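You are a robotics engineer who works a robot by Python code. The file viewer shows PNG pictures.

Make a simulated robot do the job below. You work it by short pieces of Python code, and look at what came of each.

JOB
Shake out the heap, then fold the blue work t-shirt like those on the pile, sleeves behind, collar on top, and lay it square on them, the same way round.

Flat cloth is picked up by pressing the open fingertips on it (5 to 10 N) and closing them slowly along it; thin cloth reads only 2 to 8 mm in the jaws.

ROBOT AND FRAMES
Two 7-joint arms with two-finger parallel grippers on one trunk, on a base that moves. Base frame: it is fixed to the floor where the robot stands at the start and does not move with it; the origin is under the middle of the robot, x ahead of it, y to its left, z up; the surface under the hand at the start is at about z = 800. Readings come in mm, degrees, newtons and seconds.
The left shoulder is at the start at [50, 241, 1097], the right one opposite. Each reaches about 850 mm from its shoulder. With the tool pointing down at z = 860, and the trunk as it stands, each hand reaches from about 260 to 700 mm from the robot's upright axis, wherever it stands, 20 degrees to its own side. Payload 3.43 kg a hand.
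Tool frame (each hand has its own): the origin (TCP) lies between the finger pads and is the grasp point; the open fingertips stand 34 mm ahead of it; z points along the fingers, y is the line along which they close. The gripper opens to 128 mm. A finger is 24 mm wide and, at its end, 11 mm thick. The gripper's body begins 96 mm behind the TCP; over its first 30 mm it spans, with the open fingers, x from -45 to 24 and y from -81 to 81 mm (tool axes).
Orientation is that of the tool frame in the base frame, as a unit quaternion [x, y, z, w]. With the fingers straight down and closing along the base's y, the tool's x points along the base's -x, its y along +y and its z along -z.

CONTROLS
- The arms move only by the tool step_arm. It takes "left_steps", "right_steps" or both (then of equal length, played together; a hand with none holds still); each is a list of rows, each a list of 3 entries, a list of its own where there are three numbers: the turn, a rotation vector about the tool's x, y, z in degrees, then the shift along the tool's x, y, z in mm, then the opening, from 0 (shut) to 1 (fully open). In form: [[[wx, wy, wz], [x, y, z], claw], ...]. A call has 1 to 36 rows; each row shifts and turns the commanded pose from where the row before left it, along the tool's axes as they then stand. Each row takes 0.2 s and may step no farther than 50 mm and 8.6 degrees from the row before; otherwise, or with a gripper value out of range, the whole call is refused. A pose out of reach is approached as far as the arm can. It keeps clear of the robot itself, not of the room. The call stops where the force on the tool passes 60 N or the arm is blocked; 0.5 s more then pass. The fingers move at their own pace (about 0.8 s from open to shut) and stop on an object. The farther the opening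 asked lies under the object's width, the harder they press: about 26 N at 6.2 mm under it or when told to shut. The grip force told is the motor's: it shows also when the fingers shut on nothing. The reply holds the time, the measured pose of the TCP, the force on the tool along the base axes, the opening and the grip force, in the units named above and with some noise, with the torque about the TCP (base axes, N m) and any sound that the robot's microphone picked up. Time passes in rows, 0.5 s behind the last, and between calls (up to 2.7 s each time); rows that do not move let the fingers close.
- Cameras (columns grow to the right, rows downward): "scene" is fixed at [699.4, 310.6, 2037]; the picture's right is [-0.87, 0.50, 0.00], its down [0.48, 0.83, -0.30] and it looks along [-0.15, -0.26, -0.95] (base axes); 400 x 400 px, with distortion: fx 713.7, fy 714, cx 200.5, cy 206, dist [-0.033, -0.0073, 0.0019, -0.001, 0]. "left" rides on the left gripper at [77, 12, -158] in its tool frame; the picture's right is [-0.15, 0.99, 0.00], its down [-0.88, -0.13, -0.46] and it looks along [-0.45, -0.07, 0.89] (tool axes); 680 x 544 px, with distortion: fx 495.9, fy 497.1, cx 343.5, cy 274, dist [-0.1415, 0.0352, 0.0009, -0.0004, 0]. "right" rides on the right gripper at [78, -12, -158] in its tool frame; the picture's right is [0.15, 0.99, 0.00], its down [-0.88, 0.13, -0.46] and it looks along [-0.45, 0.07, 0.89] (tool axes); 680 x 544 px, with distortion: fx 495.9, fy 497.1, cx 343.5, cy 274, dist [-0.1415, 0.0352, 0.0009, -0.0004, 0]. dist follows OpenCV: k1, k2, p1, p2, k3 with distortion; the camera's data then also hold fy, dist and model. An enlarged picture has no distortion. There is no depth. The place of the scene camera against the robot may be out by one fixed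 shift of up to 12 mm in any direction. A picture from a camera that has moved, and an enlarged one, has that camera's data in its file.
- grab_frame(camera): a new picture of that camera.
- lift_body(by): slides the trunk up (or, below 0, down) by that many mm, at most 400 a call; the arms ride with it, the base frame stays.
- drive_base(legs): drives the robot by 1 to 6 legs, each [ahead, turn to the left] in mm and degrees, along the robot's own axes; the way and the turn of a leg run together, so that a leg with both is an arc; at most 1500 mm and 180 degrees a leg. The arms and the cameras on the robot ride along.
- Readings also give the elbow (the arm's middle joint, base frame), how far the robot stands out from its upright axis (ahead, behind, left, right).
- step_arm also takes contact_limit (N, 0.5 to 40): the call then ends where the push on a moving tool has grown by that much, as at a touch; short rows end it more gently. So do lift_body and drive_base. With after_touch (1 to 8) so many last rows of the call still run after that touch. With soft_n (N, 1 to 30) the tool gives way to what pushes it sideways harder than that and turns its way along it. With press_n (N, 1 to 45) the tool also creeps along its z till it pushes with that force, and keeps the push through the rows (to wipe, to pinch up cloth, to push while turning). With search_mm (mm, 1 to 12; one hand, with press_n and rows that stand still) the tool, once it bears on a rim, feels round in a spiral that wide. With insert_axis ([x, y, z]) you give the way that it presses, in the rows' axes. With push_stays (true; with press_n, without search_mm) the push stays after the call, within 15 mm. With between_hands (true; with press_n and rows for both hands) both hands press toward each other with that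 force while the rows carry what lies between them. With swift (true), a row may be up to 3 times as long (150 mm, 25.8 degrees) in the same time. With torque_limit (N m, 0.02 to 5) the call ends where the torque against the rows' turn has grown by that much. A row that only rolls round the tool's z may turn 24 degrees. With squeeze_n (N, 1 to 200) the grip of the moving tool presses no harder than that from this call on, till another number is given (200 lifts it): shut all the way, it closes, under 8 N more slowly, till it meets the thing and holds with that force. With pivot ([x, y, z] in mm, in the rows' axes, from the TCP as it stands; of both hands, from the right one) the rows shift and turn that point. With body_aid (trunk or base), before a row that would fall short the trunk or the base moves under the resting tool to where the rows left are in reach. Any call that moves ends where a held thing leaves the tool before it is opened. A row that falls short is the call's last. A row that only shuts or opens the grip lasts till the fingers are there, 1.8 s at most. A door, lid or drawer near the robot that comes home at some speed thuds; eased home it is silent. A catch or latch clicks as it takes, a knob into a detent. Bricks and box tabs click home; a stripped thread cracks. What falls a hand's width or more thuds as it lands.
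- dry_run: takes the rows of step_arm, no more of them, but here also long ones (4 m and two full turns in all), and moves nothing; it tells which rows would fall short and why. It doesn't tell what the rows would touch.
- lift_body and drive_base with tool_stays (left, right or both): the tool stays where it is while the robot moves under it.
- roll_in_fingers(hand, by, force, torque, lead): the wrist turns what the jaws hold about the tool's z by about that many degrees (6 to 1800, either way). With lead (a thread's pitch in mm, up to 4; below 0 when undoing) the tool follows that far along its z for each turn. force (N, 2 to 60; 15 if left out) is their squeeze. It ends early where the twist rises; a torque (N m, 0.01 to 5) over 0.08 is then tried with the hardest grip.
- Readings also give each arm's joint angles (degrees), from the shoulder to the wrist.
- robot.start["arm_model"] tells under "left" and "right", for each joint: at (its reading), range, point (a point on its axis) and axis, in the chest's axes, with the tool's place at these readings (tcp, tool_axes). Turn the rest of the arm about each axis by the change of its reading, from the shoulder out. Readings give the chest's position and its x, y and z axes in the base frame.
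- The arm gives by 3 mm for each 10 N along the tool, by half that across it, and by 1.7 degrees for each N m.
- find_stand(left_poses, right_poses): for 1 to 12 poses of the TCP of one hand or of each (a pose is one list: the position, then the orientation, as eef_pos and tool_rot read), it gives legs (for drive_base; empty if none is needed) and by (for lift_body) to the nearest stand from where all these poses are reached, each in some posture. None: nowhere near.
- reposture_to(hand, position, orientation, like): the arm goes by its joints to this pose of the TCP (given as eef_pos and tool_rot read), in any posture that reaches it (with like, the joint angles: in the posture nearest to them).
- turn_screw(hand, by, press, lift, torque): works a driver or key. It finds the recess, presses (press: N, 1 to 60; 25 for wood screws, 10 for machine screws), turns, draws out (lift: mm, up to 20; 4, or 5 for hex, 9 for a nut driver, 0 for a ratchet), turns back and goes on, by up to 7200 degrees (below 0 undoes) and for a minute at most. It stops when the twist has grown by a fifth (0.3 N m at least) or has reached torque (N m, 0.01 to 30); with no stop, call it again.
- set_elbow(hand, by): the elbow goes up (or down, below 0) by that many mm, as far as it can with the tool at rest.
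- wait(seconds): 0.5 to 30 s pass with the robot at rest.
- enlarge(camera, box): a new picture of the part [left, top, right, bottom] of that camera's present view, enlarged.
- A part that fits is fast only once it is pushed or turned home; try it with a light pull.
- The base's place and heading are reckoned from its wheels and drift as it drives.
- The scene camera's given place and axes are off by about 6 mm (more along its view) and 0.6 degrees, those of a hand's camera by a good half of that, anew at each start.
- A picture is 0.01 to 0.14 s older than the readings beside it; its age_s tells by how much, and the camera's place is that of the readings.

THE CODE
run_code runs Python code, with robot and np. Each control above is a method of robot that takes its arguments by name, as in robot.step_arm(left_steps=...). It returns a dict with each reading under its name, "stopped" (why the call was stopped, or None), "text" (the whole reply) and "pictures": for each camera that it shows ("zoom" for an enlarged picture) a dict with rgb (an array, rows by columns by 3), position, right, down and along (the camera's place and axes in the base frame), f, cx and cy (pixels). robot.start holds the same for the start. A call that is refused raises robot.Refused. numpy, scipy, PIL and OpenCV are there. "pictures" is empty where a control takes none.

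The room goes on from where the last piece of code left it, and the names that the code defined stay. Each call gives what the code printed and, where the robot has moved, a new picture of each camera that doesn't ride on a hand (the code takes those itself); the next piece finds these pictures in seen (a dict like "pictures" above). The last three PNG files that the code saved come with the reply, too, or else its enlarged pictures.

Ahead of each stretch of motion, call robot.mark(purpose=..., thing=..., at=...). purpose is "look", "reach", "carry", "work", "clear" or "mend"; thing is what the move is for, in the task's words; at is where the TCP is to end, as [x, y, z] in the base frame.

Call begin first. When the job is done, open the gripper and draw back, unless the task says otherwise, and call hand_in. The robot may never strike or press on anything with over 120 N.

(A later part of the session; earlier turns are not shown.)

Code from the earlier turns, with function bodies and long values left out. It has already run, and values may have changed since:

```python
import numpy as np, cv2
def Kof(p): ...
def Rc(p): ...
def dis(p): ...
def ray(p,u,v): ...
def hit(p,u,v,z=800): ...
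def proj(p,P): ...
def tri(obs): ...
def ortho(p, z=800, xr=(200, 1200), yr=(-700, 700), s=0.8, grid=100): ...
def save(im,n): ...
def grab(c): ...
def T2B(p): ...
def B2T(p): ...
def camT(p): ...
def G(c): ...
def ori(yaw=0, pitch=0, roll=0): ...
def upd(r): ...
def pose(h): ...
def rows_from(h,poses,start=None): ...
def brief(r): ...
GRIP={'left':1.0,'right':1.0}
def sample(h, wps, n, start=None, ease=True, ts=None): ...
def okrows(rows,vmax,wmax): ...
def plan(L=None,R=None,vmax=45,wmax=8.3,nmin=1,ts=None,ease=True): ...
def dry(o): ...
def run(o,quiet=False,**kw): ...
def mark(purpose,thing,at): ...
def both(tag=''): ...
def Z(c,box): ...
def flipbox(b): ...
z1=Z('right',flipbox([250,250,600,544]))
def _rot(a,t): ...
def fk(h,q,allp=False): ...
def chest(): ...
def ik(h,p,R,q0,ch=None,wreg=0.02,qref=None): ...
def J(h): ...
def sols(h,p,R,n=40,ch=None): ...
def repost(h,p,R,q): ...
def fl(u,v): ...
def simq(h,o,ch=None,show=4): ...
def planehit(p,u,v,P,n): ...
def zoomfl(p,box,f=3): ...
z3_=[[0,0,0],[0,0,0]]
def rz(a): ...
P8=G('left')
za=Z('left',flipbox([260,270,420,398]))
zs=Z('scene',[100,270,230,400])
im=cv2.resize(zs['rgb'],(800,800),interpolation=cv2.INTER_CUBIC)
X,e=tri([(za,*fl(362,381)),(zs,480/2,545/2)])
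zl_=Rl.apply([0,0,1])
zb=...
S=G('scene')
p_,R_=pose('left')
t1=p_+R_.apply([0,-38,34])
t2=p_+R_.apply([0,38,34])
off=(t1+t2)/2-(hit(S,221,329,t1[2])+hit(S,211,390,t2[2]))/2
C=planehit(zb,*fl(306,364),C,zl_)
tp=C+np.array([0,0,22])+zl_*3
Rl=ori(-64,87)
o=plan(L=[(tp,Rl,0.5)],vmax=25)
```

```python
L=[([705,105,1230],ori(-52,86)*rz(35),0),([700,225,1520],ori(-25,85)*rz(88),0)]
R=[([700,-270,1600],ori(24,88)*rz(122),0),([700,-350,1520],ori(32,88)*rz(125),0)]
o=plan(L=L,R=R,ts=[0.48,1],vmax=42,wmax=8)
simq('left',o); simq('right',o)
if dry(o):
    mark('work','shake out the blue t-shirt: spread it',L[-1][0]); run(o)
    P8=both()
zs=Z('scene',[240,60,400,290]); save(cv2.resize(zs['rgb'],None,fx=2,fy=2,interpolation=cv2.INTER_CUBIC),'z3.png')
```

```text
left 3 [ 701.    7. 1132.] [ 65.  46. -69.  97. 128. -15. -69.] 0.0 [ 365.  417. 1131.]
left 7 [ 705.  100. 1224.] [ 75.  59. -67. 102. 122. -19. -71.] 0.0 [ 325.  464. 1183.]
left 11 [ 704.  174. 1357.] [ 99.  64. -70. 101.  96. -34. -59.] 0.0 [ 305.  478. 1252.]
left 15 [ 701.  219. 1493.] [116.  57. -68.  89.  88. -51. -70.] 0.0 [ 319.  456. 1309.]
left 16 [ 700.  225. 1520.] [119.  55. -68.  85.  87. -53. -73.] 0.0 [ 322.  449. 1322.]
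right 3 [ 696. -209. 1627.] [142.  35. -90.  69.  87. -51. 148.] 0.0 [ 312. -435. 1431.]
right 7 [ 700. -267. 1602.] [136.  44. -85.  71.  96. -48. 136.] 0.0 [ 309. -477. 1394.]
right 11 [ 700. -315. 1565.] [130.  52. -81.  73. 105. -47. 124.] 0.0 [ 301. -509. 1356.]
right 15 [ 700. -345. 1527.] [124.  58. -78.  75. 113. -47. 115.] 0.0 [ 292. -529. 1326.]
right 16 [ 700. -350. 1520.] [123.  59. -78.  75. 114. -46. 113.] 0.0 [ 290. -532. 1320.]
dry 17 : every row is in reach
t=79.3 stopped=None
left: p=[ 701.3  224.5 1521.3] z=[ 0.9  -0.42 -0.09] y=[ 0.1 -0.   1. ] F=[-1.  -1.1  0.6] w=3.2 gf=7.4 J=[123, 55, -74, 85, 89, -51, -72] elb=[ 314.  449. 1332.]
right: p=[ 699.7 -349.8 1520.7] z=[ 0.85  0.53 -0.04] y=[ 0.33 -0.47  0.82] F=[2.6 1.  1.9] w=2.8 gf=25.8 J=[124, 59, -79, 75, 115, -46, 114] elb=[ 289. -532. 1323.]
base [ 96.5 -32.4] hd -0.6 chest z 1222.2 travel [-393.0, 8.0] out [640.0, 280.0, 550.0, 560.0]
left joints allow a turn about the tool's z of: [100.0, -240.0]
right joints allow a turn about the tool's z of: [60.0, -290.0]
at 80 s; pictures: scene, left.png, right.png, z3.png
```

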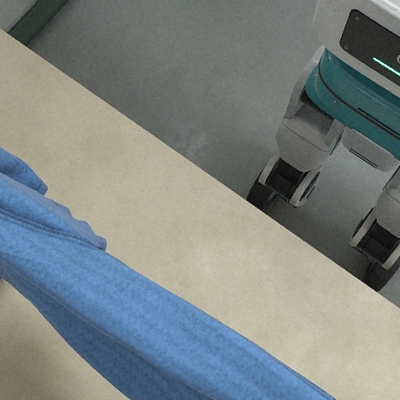

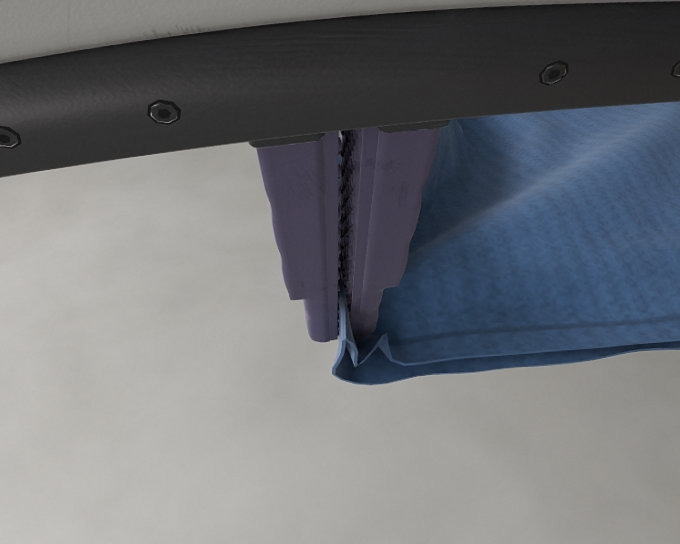

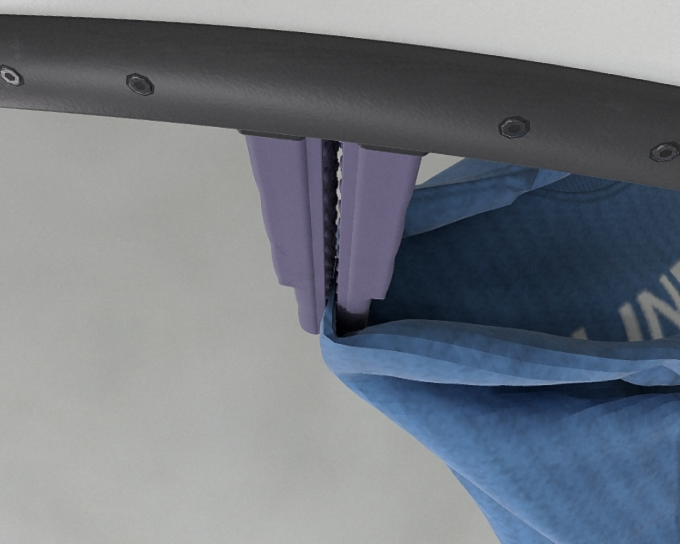

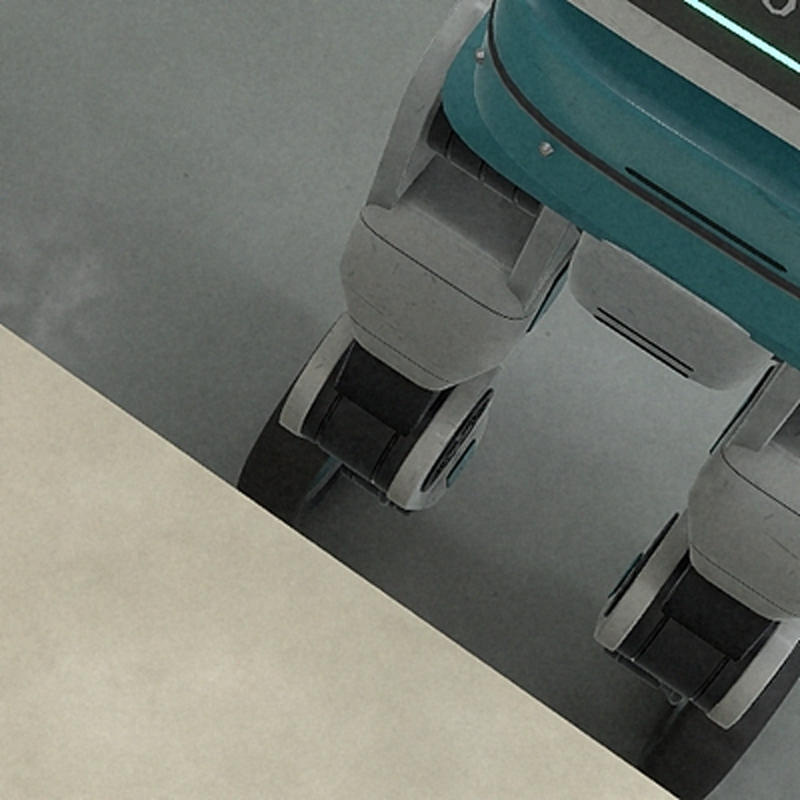

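```python
for z in (300,400,500,600,700,800):
    a=hit(zs,209,255,z); b=hit(zs,300,319,z); a2=hit(zs,215,195,z); b2=hit(zs,347,279,z)
    print(z,((a+b)/2).round(),((a2+b2)/2).round(), hit(zs,322,180,z).round())
r=run({'left_steps':[z3_+[0.0],z3_+[0.0]]},squeeze_n=200)
print(r['text'][-600:])
```

```text
300 [181. -34. 300.] [ 94. -46. 300.] [-18. -44. 300.]
400 [215. -31. 400.] [133. -42. 400.] [ 27. -41. 400.]
500 [249. -29. 500.] [171. -39. 500.] [ 72. -38. 500.]
600 [282. -26. 600.] [210. -36. 600.] [117. -35. 600.]
700 [316. -24. 700.] [249. -33. 700.] [162. -32. 700.]
800 [349. -22. 800.] [287. -30. 800.] [207. -29. 800.]
t=81.6 stopped=None
left: p=[ 701.1  225.  1520.4] z=[ 0.9  -0.42 -0.09] y=[ 0.1 -0.   1. ] F=[-0.4 -0.6  0.4] w=3.2 gf=6.5 J=[123, 55, -74, 85, 89, -51, -72] elb=[ 314.  451. 1331.]
right: p=[ 699.8 -349.9 1520.5] z=[ 0.85  0.53 -0.04] y=[ 0.33 -0.47  0.82] F=[2.6 1.4 1.6] w=2.8 gf=26.1 J=[124, 59, -79, 75, 115, -46, 114] elb=[ 289. -532. 1323.]
base [ 96.5 -32.4] hd -0.6 chest z 1222.2 travel [-393.0, 8.0] out [640.0, 280.0, 550.0, 560.0]
left_mean force: [-0.3, -0.85, 0.54]
right_mean force: [1.81, 2.34, 1.57]
left joints allow a turn about the tool's z of: [100.0, -240.0]
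: [0.413, 0.59, 0.693, -0.004]
right_contact_force: [1.8, 2.3, 1.6]
right_mean force: [1.81, 2.34, 1.57]
right_moment: [-0.41, 0.35, 0.31]
right_gripper_width: 2.8
right_grip_force: 26.1
right_joint angles: [123.9, 59.4, -78.9, 75.0, 114.9, -46.4, 113.5]
right_elbow: [476.0, -374.0, 1323.0]
left joints allow a turn about the tool's z of: [100.0, -240.0]
trunk travel left (down, up): [-393.0, 8.0]
robot x, y, heading: [101.4, 8.4, 22.7]
stands out: [640.0, 280.0, 550.0, 560.0]
chest position: [105.4, 10.1, 1222.2]
chest axes: [[0.922, 0.3872, -0.0001], [-0.3872, 0.922, 0.0], [0.0001, 0.0, 1.0]]
at 82 s; pictures: scene
```

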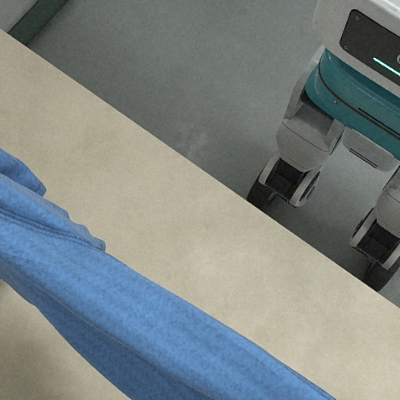

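```python
r=run({'left_steps':[z3_+[0.0]]*3},squeeze_n=25)
print(r['text'][:700])
```

```text
t=82.3 stopped=None
left: p=[ 701.1  225.  1520.4] z=[ 0.9  -0.42 -0.09] y=[ 0.1 -0.   1. ] F=[-0.7 -0.6  0.6] w=3.2 gf=7.2 J=[123, 55, -74, 85, 89, -51, -72] elb=[ 314.  451. 1331.]
right: p=[ 699.8 -350.  1520.5] z=[ 0.85  0.53 -0.04] y=[ 0.33 -0.47  0.82] F=[2.6 1.4 1.6] w=2.8 gf=25.9 J=[124, 59, -79, 75, 115, -46, 114] elb=[ 289. -532. 1323.]
base [ 96.5 -32.4] hd -0.6 chest z 1222.2 travel [-393.0, 8.0] out [640.0, 280.0, 550.0, 560.0]
left_mean force: [-0.3, -0.87, 0.52]
right_mean force: [1.8, 2.34, 1.57]
left joints allow a turn about the tool's z of: [100.0, -240.0]
time_s: 82.3
left_eef_pos: [554.9, 484.0, 1520.4]
left_tool_rot: [0.519, 0.525, 0.461, 0.493]
left_contact_force: [-0.4, -0.8, 0.6]
left_mean force: [-0.3, -0.87, 0.52]
left_moment: [0.07, 0.09, 0.07]
left_gripper_width: 3.2
left_grip_force: 7.2
left_joint angles: [122.7, 55.2, -73.8, 85.0, 88.8, -50.6, -72.4]
left_elbow: [110.0, 538.0, 1331.0]
right_eef_pos: [781.2, -44.6, 1520.5]
right_tool_rot: [0.413, 0.59, 0.693, -0.004]
right_contact_force: [1.8, 2.3, 1.6]
right_mean force: [1.8, 2.34, 1.57]
right_moment: [-0.4, 0.35, 0.3]
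right_gripper_width: 2.8
right_grip_force: 25.9
right_joint angles: [123.9, 59.4, -78.9, 75.0, 114.9, -46.4, 113.5]
right_elbow: [476.0, -374.0, 1323.0]
left joints
at 82 s; pictures: scene
```

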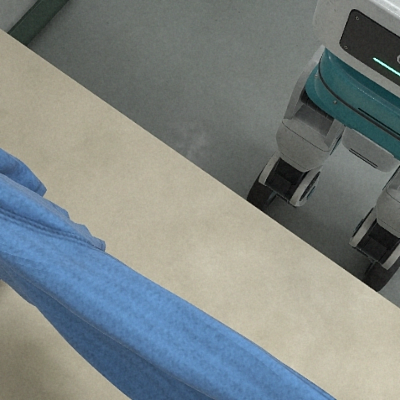

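```python
def shift(h,d,n=1,g=None):
    p,R=pose(h); return rows_from(h,[(p+np.array(d)*(i+1)/n,R,GRIP[h] if g is None else g) for i in range(n)])
mark('work','shake out the blue t-shirt: draw it taut',[701,245,1520])
r=run({'left_steps':shift('left',[0,18,0],2)+[z3_+[0.0]]*2},squeeze_n=200)
```

```text
t=83.2 stopped=None
left: p=[ 701.   242.6 1520.5] z=[ 0.9  -0.42 -0.09] y=[ 0.1 -0.   1. ] F=[-2.  -1.9  0.4] w=3.2 gf=7.2 J=[122, 56, -73, 84, 91, -51, -76] elb=[ 311.  454. 1326.]
right: p=[ 699.7 -350.  1520.5] z=[ 0.85  0.53 -0.04] y=[ 0.33 -0.47  0.82] F=[2.5 1.7 1.2] w=2.8 gf=26.5 J=[124, 59, -79, 75, 115, -46, 114] elb=[ 289. -532. 1323.]
base [ 96.5 -32.4] hd -0.6 chest z 1222.2 travel [-393.0, 8.0] out [640.0, 280.0, 550.0, 560.0]
left_mean force: [-1.13, -2.28, 0.49]
right_mean force: [1.61, 2.55, 1.26]
left joints allow a turn about the tool's z of: [90.0, -250.0]
at 83 s; pictures: scene
```

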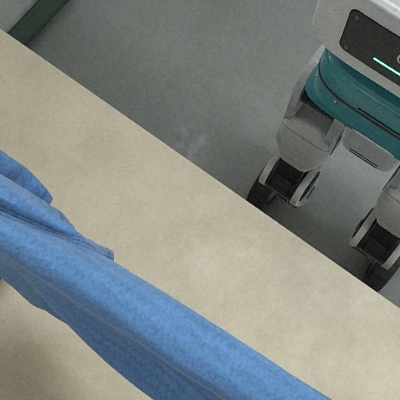

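```python
def seq(h,ds):
    p,R=pose(h); out=[]
    for d in ds: p=p+np.array(d,float); out.append((p,R,GRIP[h]))
    return rows_from(h,out)
base=[[-45,0,95],[0,0,0],[45,0,-95],[0,0,0],[-45,0,95],[0,0,0],[45,0,-85],[0,0,0],[0,0,0]]
dl=[list(b) for b in base]; dl[6][1]=11
o={'left_steps':seq('left',dl),'right_steps':seq('right',base)}
if dry(o):
    mark('work','shake out the blue t-shirt',[701,253,1530]); r=run(o,swift=True)
    P8=both()
```

```text
dry 9 : every row is in reach
t=88.4 stopped=None
left: p=[ 700.6  254.1 1530.8] z=[ 0.9  -0.42 -0.09] y=[ 0.09 -0.    1.  ] F=[-0.6 -2.1  2.5] w=3.2 gf=7.0 J=[121, 56, -70, 81, 92, -53, -79] elb=[ 314.  453. 1327.]
right: p=[ 698.7 -349.7 1530.5] z=[ 0.85  0.53 -0.04] y=[ 0.33 -0.47  0.82] F=[ 2.3  0.3 -0.1] w=2.8 gf=26.0 J=[123, 58, -76, 73, 114, -48, 114] elb=[ 295. -528. 1326.]
base [ 96.5 -32.4] hd -0.6 chest z 1222.6 travel [-393.0, 8.0] out [640.0, 280.0, 550.0, 560.0]
left_mean force: [0.41, -2.45, 1.66]
right_mean force: [1.16, 1.54, -0.5]
left joints allow a turn about the tool's z of: [90.0, -250.0]
right joints allow a turn about the tool's z of: [60.0, -290.0]
at 89 s; pictures: scene, left.png, right.png
```

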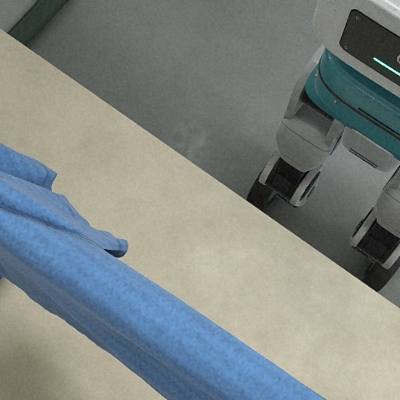

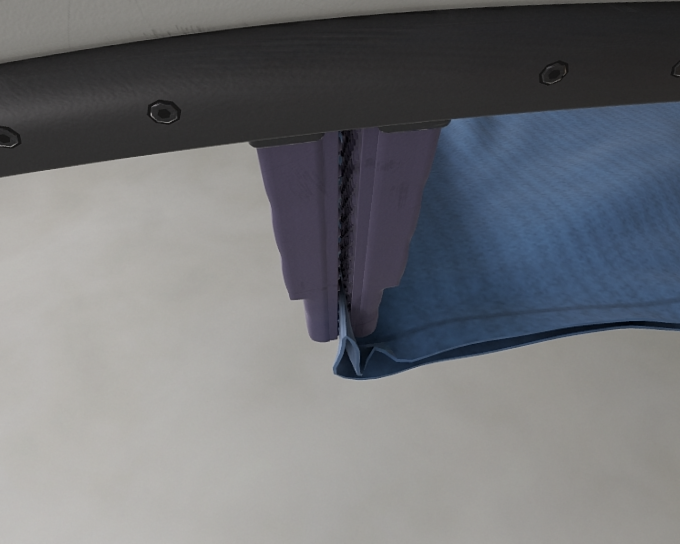

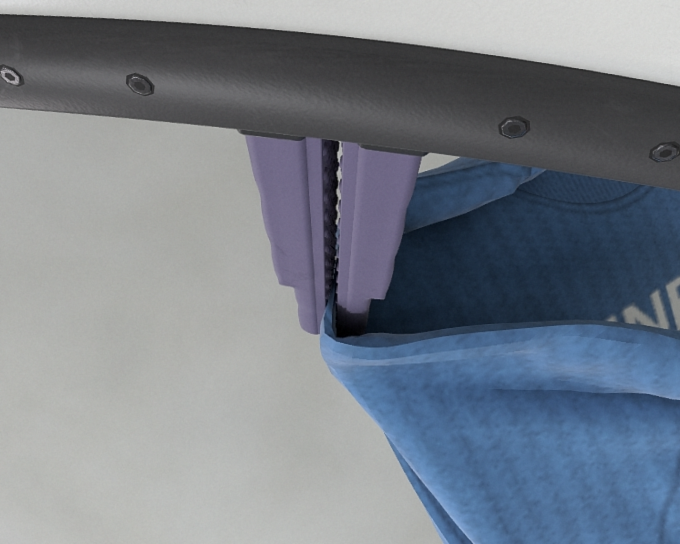

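```python
def tip(p,R): return np.array(p,float)-R.apply([0,0,34])
def W(p,R,g=0): return (tip(p,R),R,g)
mark('work','lay the blue t-shirt flat, print down',[800,254,1530])
brief(robot.drive_base(legs=[[100,0.5]]))
vl,vr=248,-324
L=[W([1000,vl,1500],ori(-10,90)*rz(88)),W([1035,vl,1425],ori(-8,88)*rz(88)),W([935,vl,1300],ori(-12,76)*rz(86)),W([720,vl,1100],ori(-22,52)*rz(76)),W([480,vl,880],ori(-90,15,22))]
R=[W([1000,vr,1500],ori(18,90)*rz(118)),W([1035,vr,1425],ori(15,90)*rz(118)),W([935,vr,1300],ori(26,80)*rz(114)),W([720,vr,1100],ori(52,62)*rz(104)),W([480,vr,880],ori(86,45)*rz(92))]
o=plan(L=L,R=R,ts=[4,6,10,17,25],vmax=48,wmax=8.4)
simq('left',o,show=3); simq('right',o,show=3); dry(o)
```

```text
t=90.4 stopped=None
left: p=[ 796.7  258.1 1530.8] z=[ 0.91 -0.41 -0.09] y=[ 0.09 -0.    1.  ] F=[-1.6 -3.2  2. ] w=3.2 gf=7.0 J=[121, 56, -70, 81, 92, -53, -79] elb=[ 409.  453. 1327.]
right: p=[ 799.7 -345.9 1530.4] z=[ 0.84  0.54 -0.04] y=[ 0.33 -0.47  0.82] F=[1.9 2.  0.7] w=2.8 gf=26.4 J=[123, 58, -76, 73, 114, -48, 114] elb=[ 397. -528. 1325.]
base [197.3 -32.5] hd -0.3 chest z 1222.6 travel [-394.0, 7.0] out [640.0, 280.0, 550.0, 560.0]
left 2 [ 898.  256. 1523.] [118.  43. -74.  64.  83. -43. -79.] 0.0 [ 458.  406. 1339.]
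left 5 [ 979.  254. 1488.] [113.  33. -79.  50.  72. -33. -73.] 0.0 [ 497.  358. 1335.]
left 8 [ 980.  253. 1379.] [106.  40. -81.  64.  62. -33. -59.] 0.0 [ 489.  393. 1293.]
left 11 [ 881.  255. 1286.] [102.  59. -83.  95.  61. -42. -49.] 0.0 [ 421.  463. 1263.]
left 14 [ 780.  257. 1195.] [100.  74. -85. 115.  68. -47. -46.] 0.0 [ 351.  501. 1242.]
left 17 [ 681.  258. 1108.] [ 96.  88. -88. 131.  74. -49. -47.] 0.0 [ 282.  517. 1227.]
left 20 [ 594.  258. 1028.] [ 90.  98. -94. 142.  70. -50. -42.] 1.8 [ 229.  518. 1221.]
left 23 [522. 257. 962.] [  84.  102. -102.  142.   71.  -47.  -47.] 27.2 [ 203.  515. 1223.]
left 26 [467. 256. 910.] [ 122.  117. -145.  142.   65.  -59.  -56.] 34.8 [ 147.  489. 1140.]
right 2 [ 900. -339. 1522.] [120.  44. -79.  55. 109. -41. 107.] 0.0 [ 452. -476. 1343.]
right 5 [ 980. -334. 1487.] [115.  33. -82.  41. 104. -31. 104.] 0.0 [ 494. -425. 1339.]
right 8 [ 981. -334. 1378.] [106.  42. -86.  57. 101. -23. 108.] 0.0 [ 480. -469. 1293.]
right 11 [ 883. -340. 1283.] [100.  63. -84.  84. 109. -28.  97.] 0.0 [ 405. -541. 1253.]
right 14 [ 784. -345. 1191.] [ 89.  78. -80.  97. 127. -36.  69.] 0.0 [ 333. -573. 1225.]
right 17 [ 687. -348. 1103.] [ 83.  89. -84. 106. 138. -45.  45.] 0.0 [ 273. -584. 1221.]
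right 20 [ 603. -348. 1023.] [ 77.  95. -91. 111. 142. -51.  20.] 0.0 [ 238. -585. 1224.]
right 23 [ 532. -348.  956.] [ 73.  98. -97. 114. 138. -53.   4.] 0.0 [ 223. -584. 1228.]
right 26 [ 478. -348.  904.] [  69.   99. -102.  116.  132.  -52.   -6.] 0.0 [ 220. -584. 1229.]
dry 27 : left hand would fall short: row 22, 23, 24, 25, 26 (row 22: joint 4 at its end (1 is at the shoulder); short by 13.0 mm and 1.0 degrees; the last pose is in reach with the trunk moved by -300.0 mm; with body_aid the robot looks for a place from which the rows are in reach)
at 91 s; pictures: scene
```

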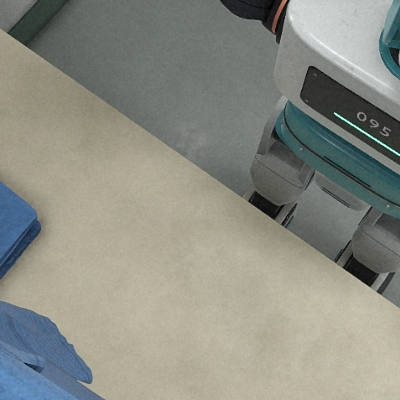

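```python
L=[W([1035,vl,1500],ori(-10,90)*rz(88)),W([1070,vl,1425],ori(-8,88)*rz(88)),W([980,vl,1300],ori(-14,70)*rz(84)),W([755,vl,1100],ori(-90,12,32)),W([490,vl,875],ori(-90,14,0))]
R=[W([1035,vr,1500],ori(16,90)*rz(118)),W([1070,vr,1425],ori(13,90)*rz(118)),W([980,vr,1300],ori(24,80)*rz(114)),W([755,vr,1100],ori(50,62)*rz(104)),W([490,vr,875],ori(86,45)*rz(92))]
o=plan(L=L,R=R,ts=[5,7,11,18,26],vmax=48,wmax=8.4)
simq('left',o,show=3); simq('right',o,show=3)
if dry(o):
    mark('work','lay the blue t-shirt flat, print down',L[-1][0]); run(o)
    P8=both()
    S=G('scene'); save(ortho(S,z=803,xr=(300,1150),yr=(-600,350),s=1),'o.png')
```

```text
left 2 [ 898.  256. 1526.] [118.  43. -73.  62.  86. -44. -83.] 0.0 [ 460.  404. 1341.]
left 5 [ 988.  254. 1506.] [115.  27. -75.  38.  83. -34. -88.] 0.0 [ 506.  332. 1345.]
left 8 [1034.  253. 1412.] [107.  24. -78.  34.  79. -28. -85.] 0.0 [ 526.  317. 1311.]
left 11 [ 956.  256. 1319.] [105.  44. -82.  68.  76. -41. -68.] 0.0 [ 477.  409. 1286.]
left 14 [ 859.  255. 1229.] [105.  56. -85.  90.  78. -58. -53.] 0.0 [ 432.  453. 1275.]
left 17 [ 753.  254. 1142.] [105.  65. -88. 107.  85. -70. -43.] 0.0 [ 392.  481. 1261.]
left 20 [ 658.  254. 1058.] [100.  75. -92. 120.  89. -72. -41.] 0.0 [ 348.  502. 1240.]
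left 23 [575. 255. 985.] [ 94.  82. -97. 129.  90. -70. -42.] 0.0 [ 310.  513. 1225.]
left 26 [508. 256. 925.] [  88.   87. -103.  133.   87.  -67.  -44.] 0.0 [ 287.  516. 1216.]
left 27 [490. 256. 908.] [  85.   87. -105.  134.   86.  -66.  -45.] 0.0 [ 283.  517. 1215.]
right 2 [ 900. -340. 1525.] [120.  43. -78.  53. 110. -42. 106.] 0.0 [ 454. -473. 1345.]
right 5 [ 989. -334. 1506.] [116.  25. -77.  25. 110. -36.  93.] 0.0 [ 507. -387. 1354.]
right 8 [1035. -332. 1410.] [106.  25. -79.  28. 108. -25.  93.] 0.0 [ 525. -387. 1308.]
right 11 [ 956. -337. 1314.] [102.  49. -85.  66. 105. -26. 101.] 0.0 [ 461. -496. 1270.]
right 14 [ 859. -343. 1219.] [ 91.  66. -79.  85. 119. -34.  78.] 0.0 [ 392. -550. 1229.]
right 17 [ 752. -347. 1130.] [ 82.  80. -79.  98. 131. -42.  56.] 0.0 [ 319. -577. 1217.]
right 20 [ 656. -348. 1046.] [ 75.  89. -84. 105. 141. -48.  29.] 0.0 [ 270. -584. 1219.]
right 23 [ 574. -348.  973.] [ 69.  94. -90. 110. 140. -52.   9.] 0.0 [ 244. -585. 1224.]
right 26 [ 507. -348.  915.] [ 65.  96. -96. 113. 135. -52.  -4.] 0.0 [ 234. -585. 1227.]
right 27 [ 488. -348.  899.] [ 63.  97. -97. 114. 133. -52.  -7.] 0.0 [ 233. -585. 1227.]
dry 28 : every row is in reach
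t=99.8 stopped=None
left: p=[488.8 255.7 908.2] z=[ 0.   -0.24 -0.97] y=[1. 0. 0.] F=[-1.   0.1 -1.1] w=3.0 gf=6.8 J=[82, 88, -101, 134, 86, -66, -45] elb=[ 281.  517. 1214.]
right: p=[ 488.3 -347.4  898.6] z=[ 0.05  0.71 -0.71] y=[0.09 0.7  0.71] F=[ 2.  -0.9  0.2] w=2.8 gf=25.4 J=[54, 96, -89, 114, 134, -51, -8] elb=[ 237. -584. 1231.]
base [197.7 -32.5] hd -0.3 chest z 1222.4 travel [-394.0, 7.0] out [350.0, 280.0, 610.0, 610.0]
left joints allow a turn about the tool's z of: [120.0, -210.0]
right joints allow a turn about the tool's z of: [180.0, -160.0]
at 100 s; pictures: scene, left.png, right.png, o.png
```

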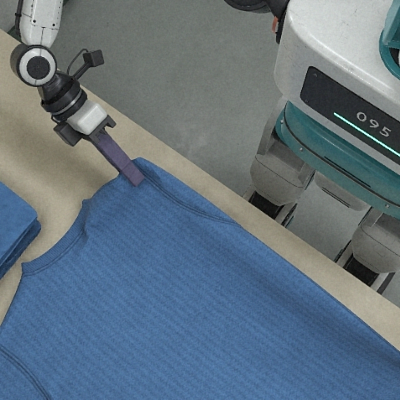

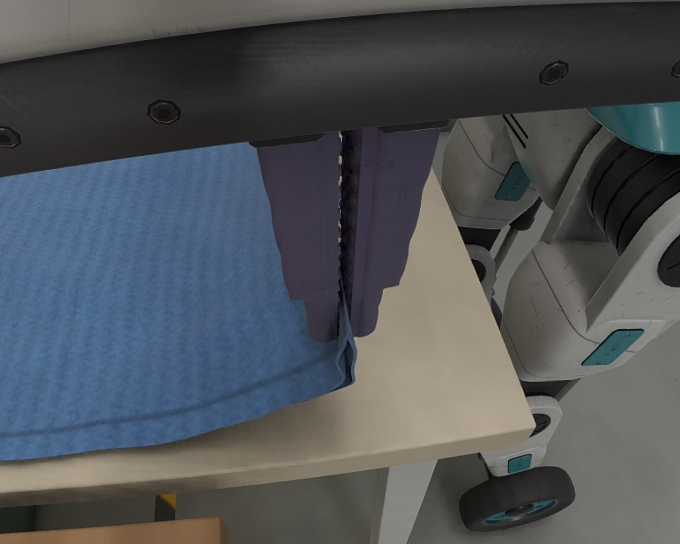

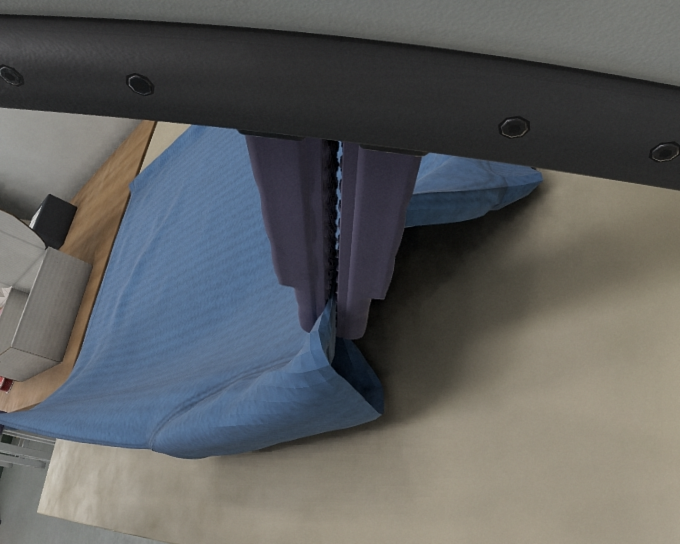

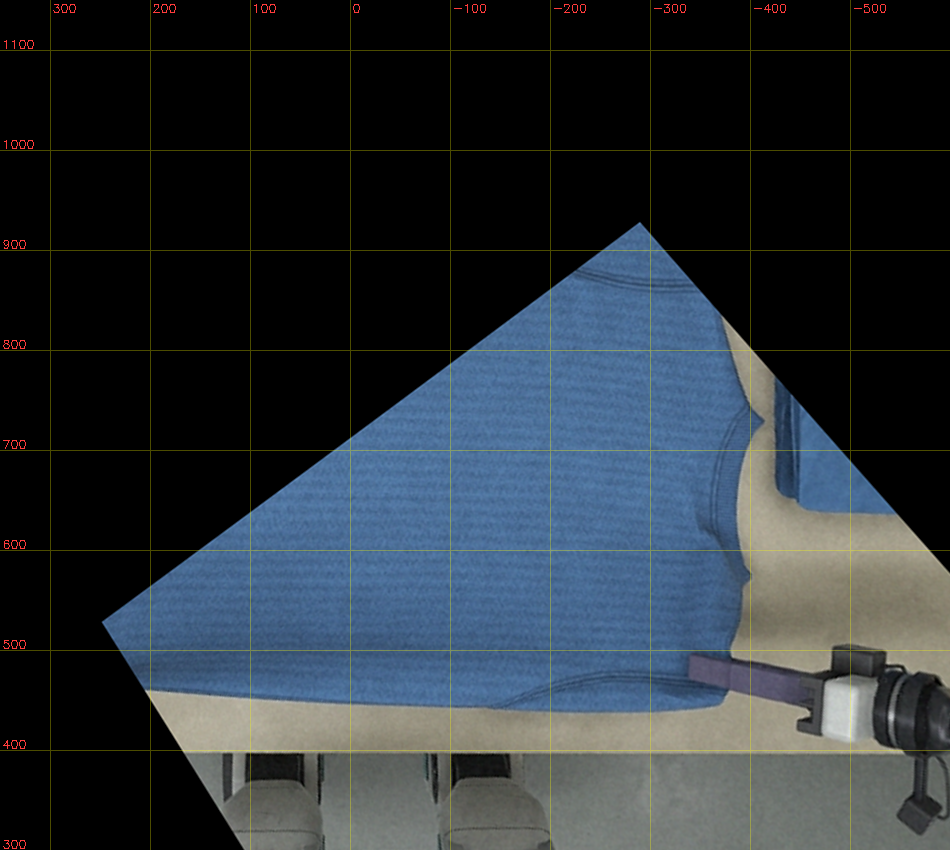

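```python
pr=G('right'); pl=G('left')
zr=Z('right',flipbox([0,110,280,334])); save(zr['rgb'][::-1,::-1].copy(),'z1.png')
print('B hem corner',hit(pr,*fl(131,190),802), 'hem pts',[hit(pr,*fl(*q),802).round() for q in [(105,265),(85,325)]], 'table edge',[hit(pr,*fl(*q),800).round() for q in [(157,122),(38,513)]])
print('hem L',[hit(pl,*fl(*q),802).round() for q in [(0,460)]],'table',[hit(pl,*fl(*q),800).round() for q in [(535,428),(0,494)]])
a=ortho(z1,z=845,xr=(600,1030),yr=(-760,-380),s=2,grid=50); save(a,'o.png')
a=ortho(zr,z=802,xr=(500,1150),yr=(-200,350),s=1.4,grid=50); save(a,'o2.png')
```

```text
B hem corner [935.37 308.93 802.  ] hem pts [array([781., 315., 802.]), array([674., 322., 802.])] table edge [array([1105.,  303.,  800.]), array([397., 300., 800.])]
hem L [array([674., 263., 802.])] table [array([392., 284., 800.]), array([671., 281., 800.])]
at 100 s; pictures: z1.png, o.png, o2.png
```

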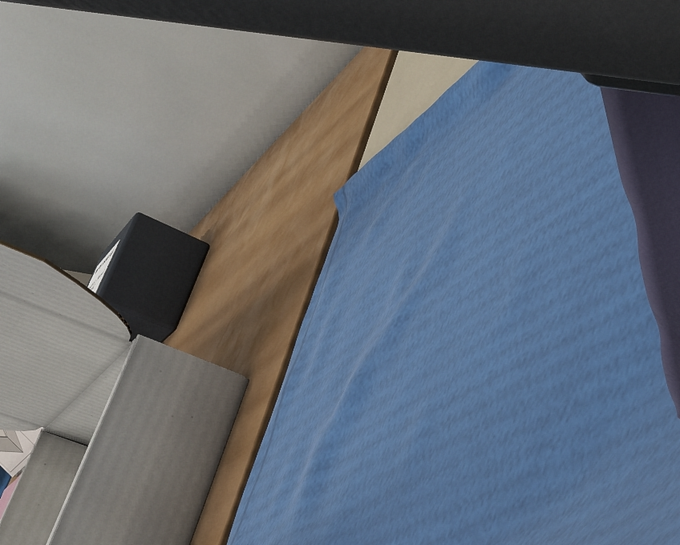

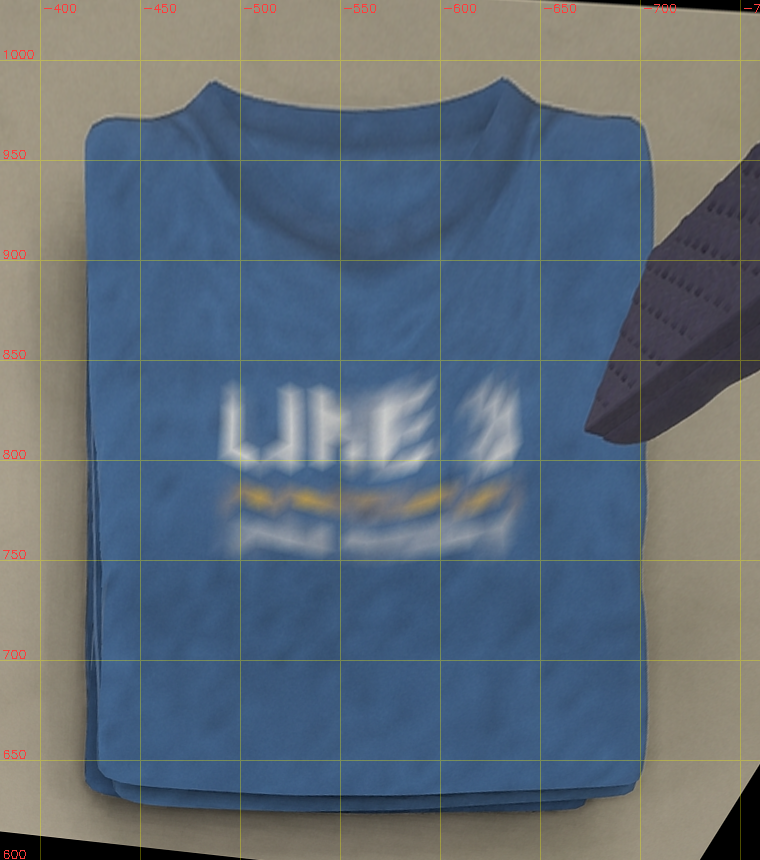

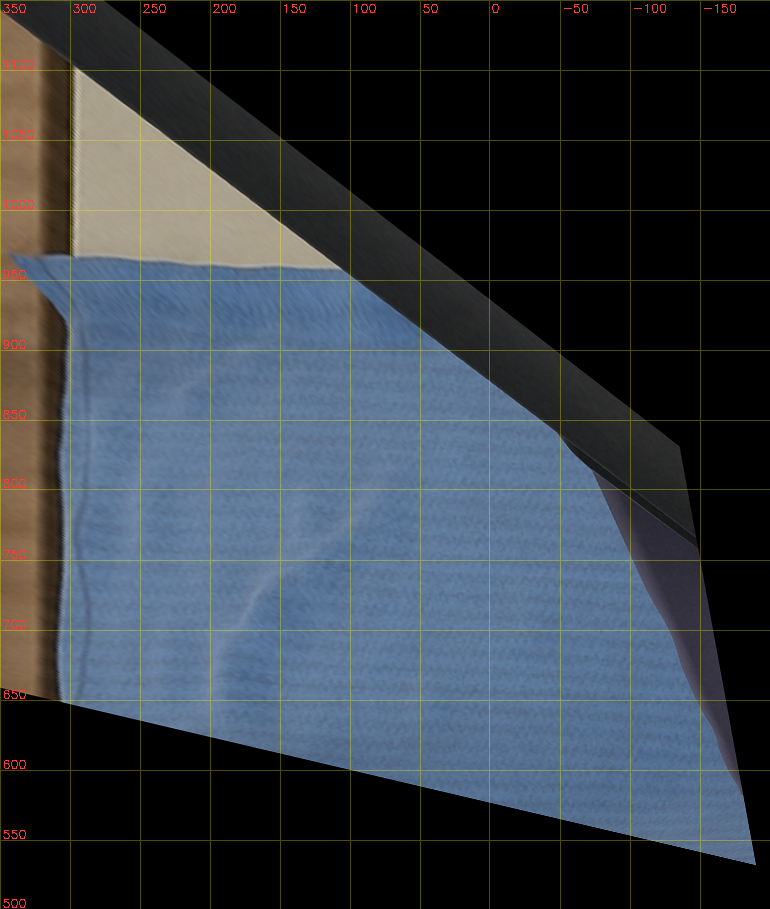

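```python
S=G('scene')
im=ortho(S,z=803,xr=(560,800),yr=(-330,-90),s=2,grid=0).astype(float).mean(2)
im-=cv2.GaussianBlur(im,(0,0),12); w=np.outer(np.hanning(480),np.hanning(480))
F=np.abs(np.fft.fftshift(np.fft.fft2(im*w,(2048,2048)))); F[1024-30:1024+30]=0
i,j=np.unravel_index(F.argmax(),F.shape); print('knit angle',np.degrees(np.arctan((j-1024)/(i-1024))),'period',2048/abs(i-1024)/2)
L=[W([540,248,942],ori(-90,14,0)),W([572,248,975],ori(-90,14,-5)),W([625,248,938],ori(-90,12,-18)),W([630,248,882],ori(-90,12,-28)),W([607,248,836],ori(-90,12,-35))]
R=[W([522,-324,950],ori(86,48)*rz(115)),W([545,-324,990],ori(86,50)*rz(135)),W([598,-324,945],ori(86,50)*rz(150)),W([598,-324,885],ori(87,48)*rz(168)),W([565,-324,836],ori(88,46)*rz(180))]
o=plan(L=L,R=R,ts=[4,7,10,13,16],vmax=30,wmax=8.0)
simq('left',o,show=3); simq('right',o,show=3); dry(o)
```

```text
knit angle -3.576334374997351 period 12.8
left 2 [514. 256. 943.] [ 86.  85. -97. 131.  92. -72. -46.] 0.0 [ 296.  515. 1217.]
left 5 [546. 256. 982.] [ 91.  80. -93. 125.  99. -79. -47.] 0.0 [ 322.  510. 1222.]
left 8 [ 584.  256. 1006.] [ 93.  70. -92. 111. 106. -87. -50.] 0.0 [ 373.  493. 1229.]
left 11 [639. 255. 960.] [ 88.  52. -95.  84. 110. -94. -61.] 0.0 [ 455.  441. 1213.]
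left 14 [646. 254. 906.] [ 82.  43. -97.  67. 111. -97. -69.] 0.0 [ 488.  403. 1184.]
left 17 [632. 254. 871.] [ 77.  39. -99.  61. 112. -98. -73.] 0.0 [ 496.  388. 1164.]
left 18 [627. 254. 863.] [ 76.  39. -99.  61. 112. -98. -73.] 0.0 [ 496.  386. 1159.]
right 2 [ 504. -348.  937.] [ 57.  97. -84. 114. 136. -57.   7.] 0.0 [ 233. -584. 1235.]
right 5 [ 524. -349.  981.] [ 59.  97. -78. 112. 138. -63.  27.] 0.0 [ 234. -584. 1236.]
right 8 [ 550. -350. 1010.] [ 61.  94. -74. 108. 139. -68.  49.] 0.0 [ 250. -585. 1228.]
right 11 [ 596. -350.  957.] [ 59.  83. -76.  97. 137. -66.  62.] 0.0 [ 301. -580. 1196.]
right 14 [ 596. -349.  902.] [ 56.  79. -80.  93. 135. -62.  73.] 0.0 [ 316. -575. 1181.]
right 17 [ 573. -349.  868.] [ 53.  79. -83.  94. 135. -57.  77.] 0.0 [ 311. -576. 1178.]
right 18 [ 564. -348.  860.] [ 52.  80. -84.  95. 135. -56.  78.] 0.0 [ 307. -576. 1179.]
dry 19 : every row is in reach
at 100 s; pictures: scene
```

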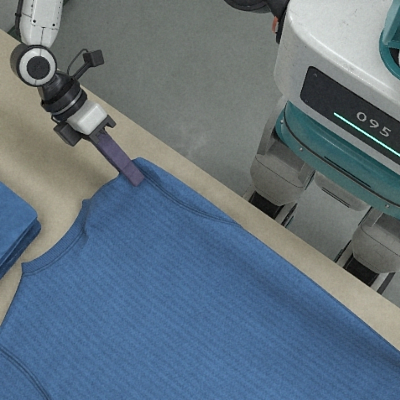

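```python
o=plan(L=L[:2],R=R[:2],ts=[4,7],vmax=30,wmax=8.0)
mark('work','fold the near side of the blue t-shirt behind',L[1][0]); run(o)
P8=both()
zs=Z('scene',[60,110,260,310]); save(cv2.resize(zs['rgb'],None,fx=2,fy=2,interpolation=cv2.INTER_CUBIC),'z3.png')
```

```text
t=102.6 stopped=None
left: p=[ 576.2  256.7 1007.5] z=[-0.09 -0.24 -0.97] y=[ 1.   -0.02 -0.09] F=[0.2 0.5 1.1] w=3.0 gf=6.9 J=[96, 73, -94, 115, 106, -85, -49] elb=[ 359.  498. 1233.]
right: p=[ 543.8 -349.6 1012.4] z=[ 0.06  0.76 -0.64] y=[0.74 0.4  0.54] F=[-0.3 -0.7 -1.2] w=2.8 gf=26.4 J=[68, 95, -80, 110, 139, -68, 47] elb=[ 243. -585. 1228.]
base [197.7 -32.5] hd -0.3 chest z 1222.5 travel [-394.0, 7.0] out [450.0, 280.0, 600.0, 610.0]
left joints allow a turn about the tool's z of: [120.0, -220.0]
right joints allow a turn about the tool's z of: [120.0, -220.0]
at 103 s; pictures: scene, left.png, right.png, z3.png
```

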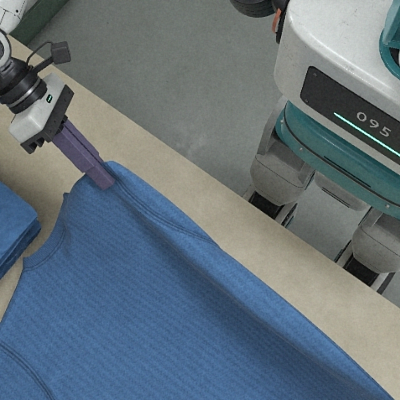

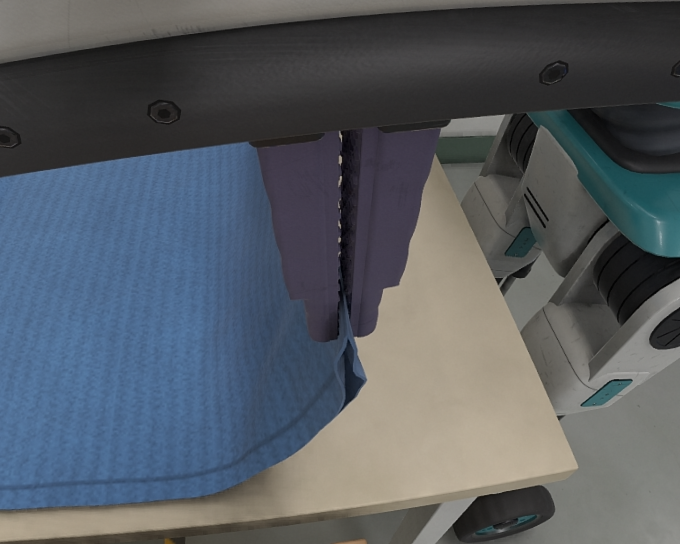

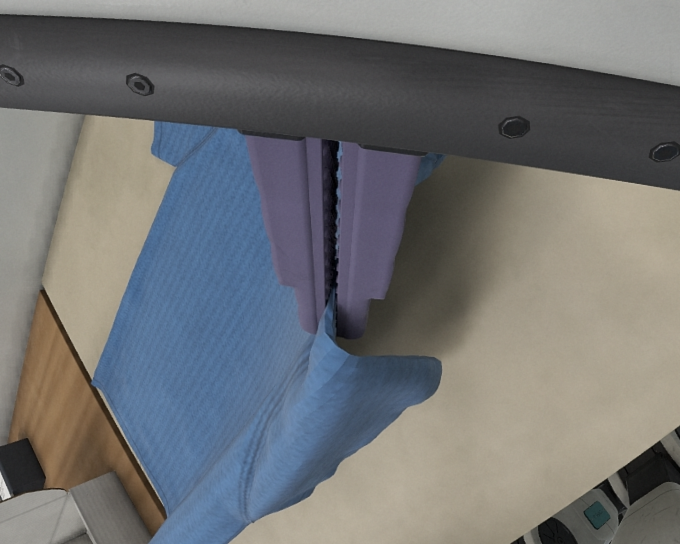

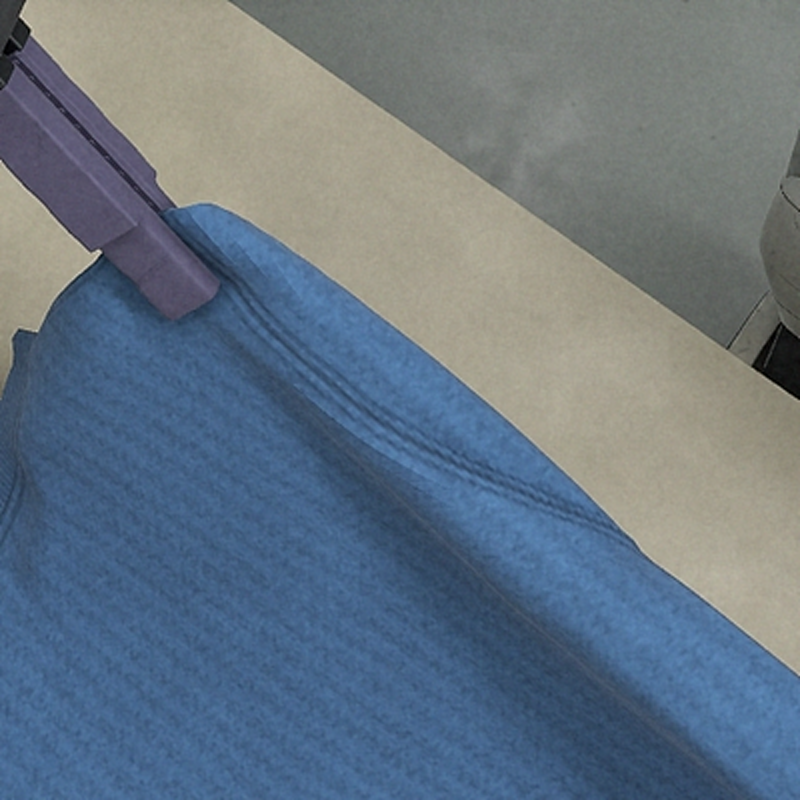

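```python
pr=G('right'); print(pr['position'])
for nm,q in dict(hemB=(93,383),pit=(176,166),cuff=(151,153),cuff2=(155,122),mid=(130,290),tableL=(42,288),tableL2=(160,497)).items(): print(nm,hit(pr,*fl(*q),805).round(),hit(pr,*fl(*q),815).round())
for z in (800,820,840,860,880): 
    X=hit(pr,*fl(432,392),z); print(z,X.round(),np.linalg.norm(X-[535,-335,1000]).round())
zr=Z('right',flipbox([220,300,480,508])); save(zr['rgb'][::-1,::-1].copy(),'z1.png')
```

```text
[ 474.06 -436.62 1150.6 ]
hemB [917. 271. 805.] [904. 251. 815.]
pit [ 905. -161.  805.] [ 892. -169.  815.]
cuff [ 960. -143.  805.] [ 946. -152.  815.]
cuff2 [ 973. -179.  805.] [ 959. -187.  815.]
mid [905.  44. 805.] [892.  30. 815.]
tableL [1151.  275.  805.] [1131.  254.  815.]
tableL2 [692. 266. 805.] [686. 246. 815.]
800 [ 519. -208.  800.] 238.0
820 [ 516. -221.  820.] 214.0
840 [ 513. -234.  840.] 191.0
860 [ 511. -247.  860.] 167.0
880 [ 508. -260.  880.] 144.0
at 103 s; pictures: z1.png
```

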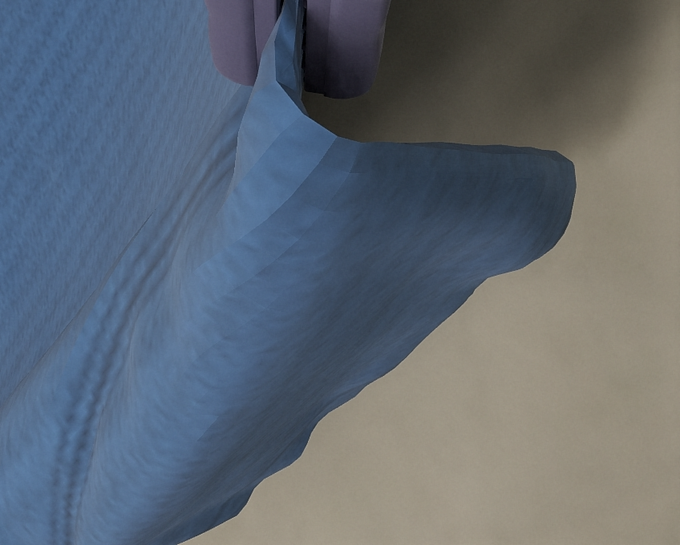

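```python
L=[W([538,248,935],ori(-90,14,-5)),W([600,248,905],ori(-90,12,-18)),W([628,248,870],ori(-90,12,-28)),W([618,248,836],ori(-90,12,-35))]
R=[W([503,-324,940],ori(86,48)*rz(128)),W([556,-324,905],ori(86,48)*rz(148)),W([576,-324,870],ori(87,47)*rz(166)),W([567,-324,836],ori(88,46)*rz(180))]
o=plan(L=L,R=R,ts=[3,6,8,10],vmax=26,wmax=8.0)
if dry(o):
    mark('work','fold the near side of the blue t-shirt behind',L[-1][0]); run(o)
    P8=both()
    S=G('scene'); save(ortho(S,z=808,xr=(350,950),yr=(-500,300),s=1.3,grid=50),'o.png')
```

```text
dry 16 : every row is in reach
t=106.8 stopped=None
left: p=[636.4 252.8 863.3] z=[-0.57 -0.17 -0.8 ] y=[ 0.82 -0.12 -0.56] F=[-0.7  0.7  2.2] w=3.0 gf=7.0 J=[77, 36, -102, 57, 114, -99, -75] elb=[ 504.  375. 1161.]
right: p=[ 565.3 -348.3  858.7] z=[ 0.03  0.72 -0.69] y=[ 1.   -0.03  0.  ] F=[0.5 0.9 0.5] w=2.8 gf=26.4 J=[57, 80, -90, 95, 136, -56, 77] elb=[ 311. -576. 1181.]
base [197.7 -32.5] hd -0.3 chest z 1222.2 travel [-394.0, 7.0] out [630.0, 280.0, 470.0, 600.0]
left joints allow a turn about the tool's z of: [90.0, -260.0]
right joints allow a turn about the tool's z of: [100.0, -250.0]
at 107 s; pictures: scene, left.png, right.png, o.png
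```

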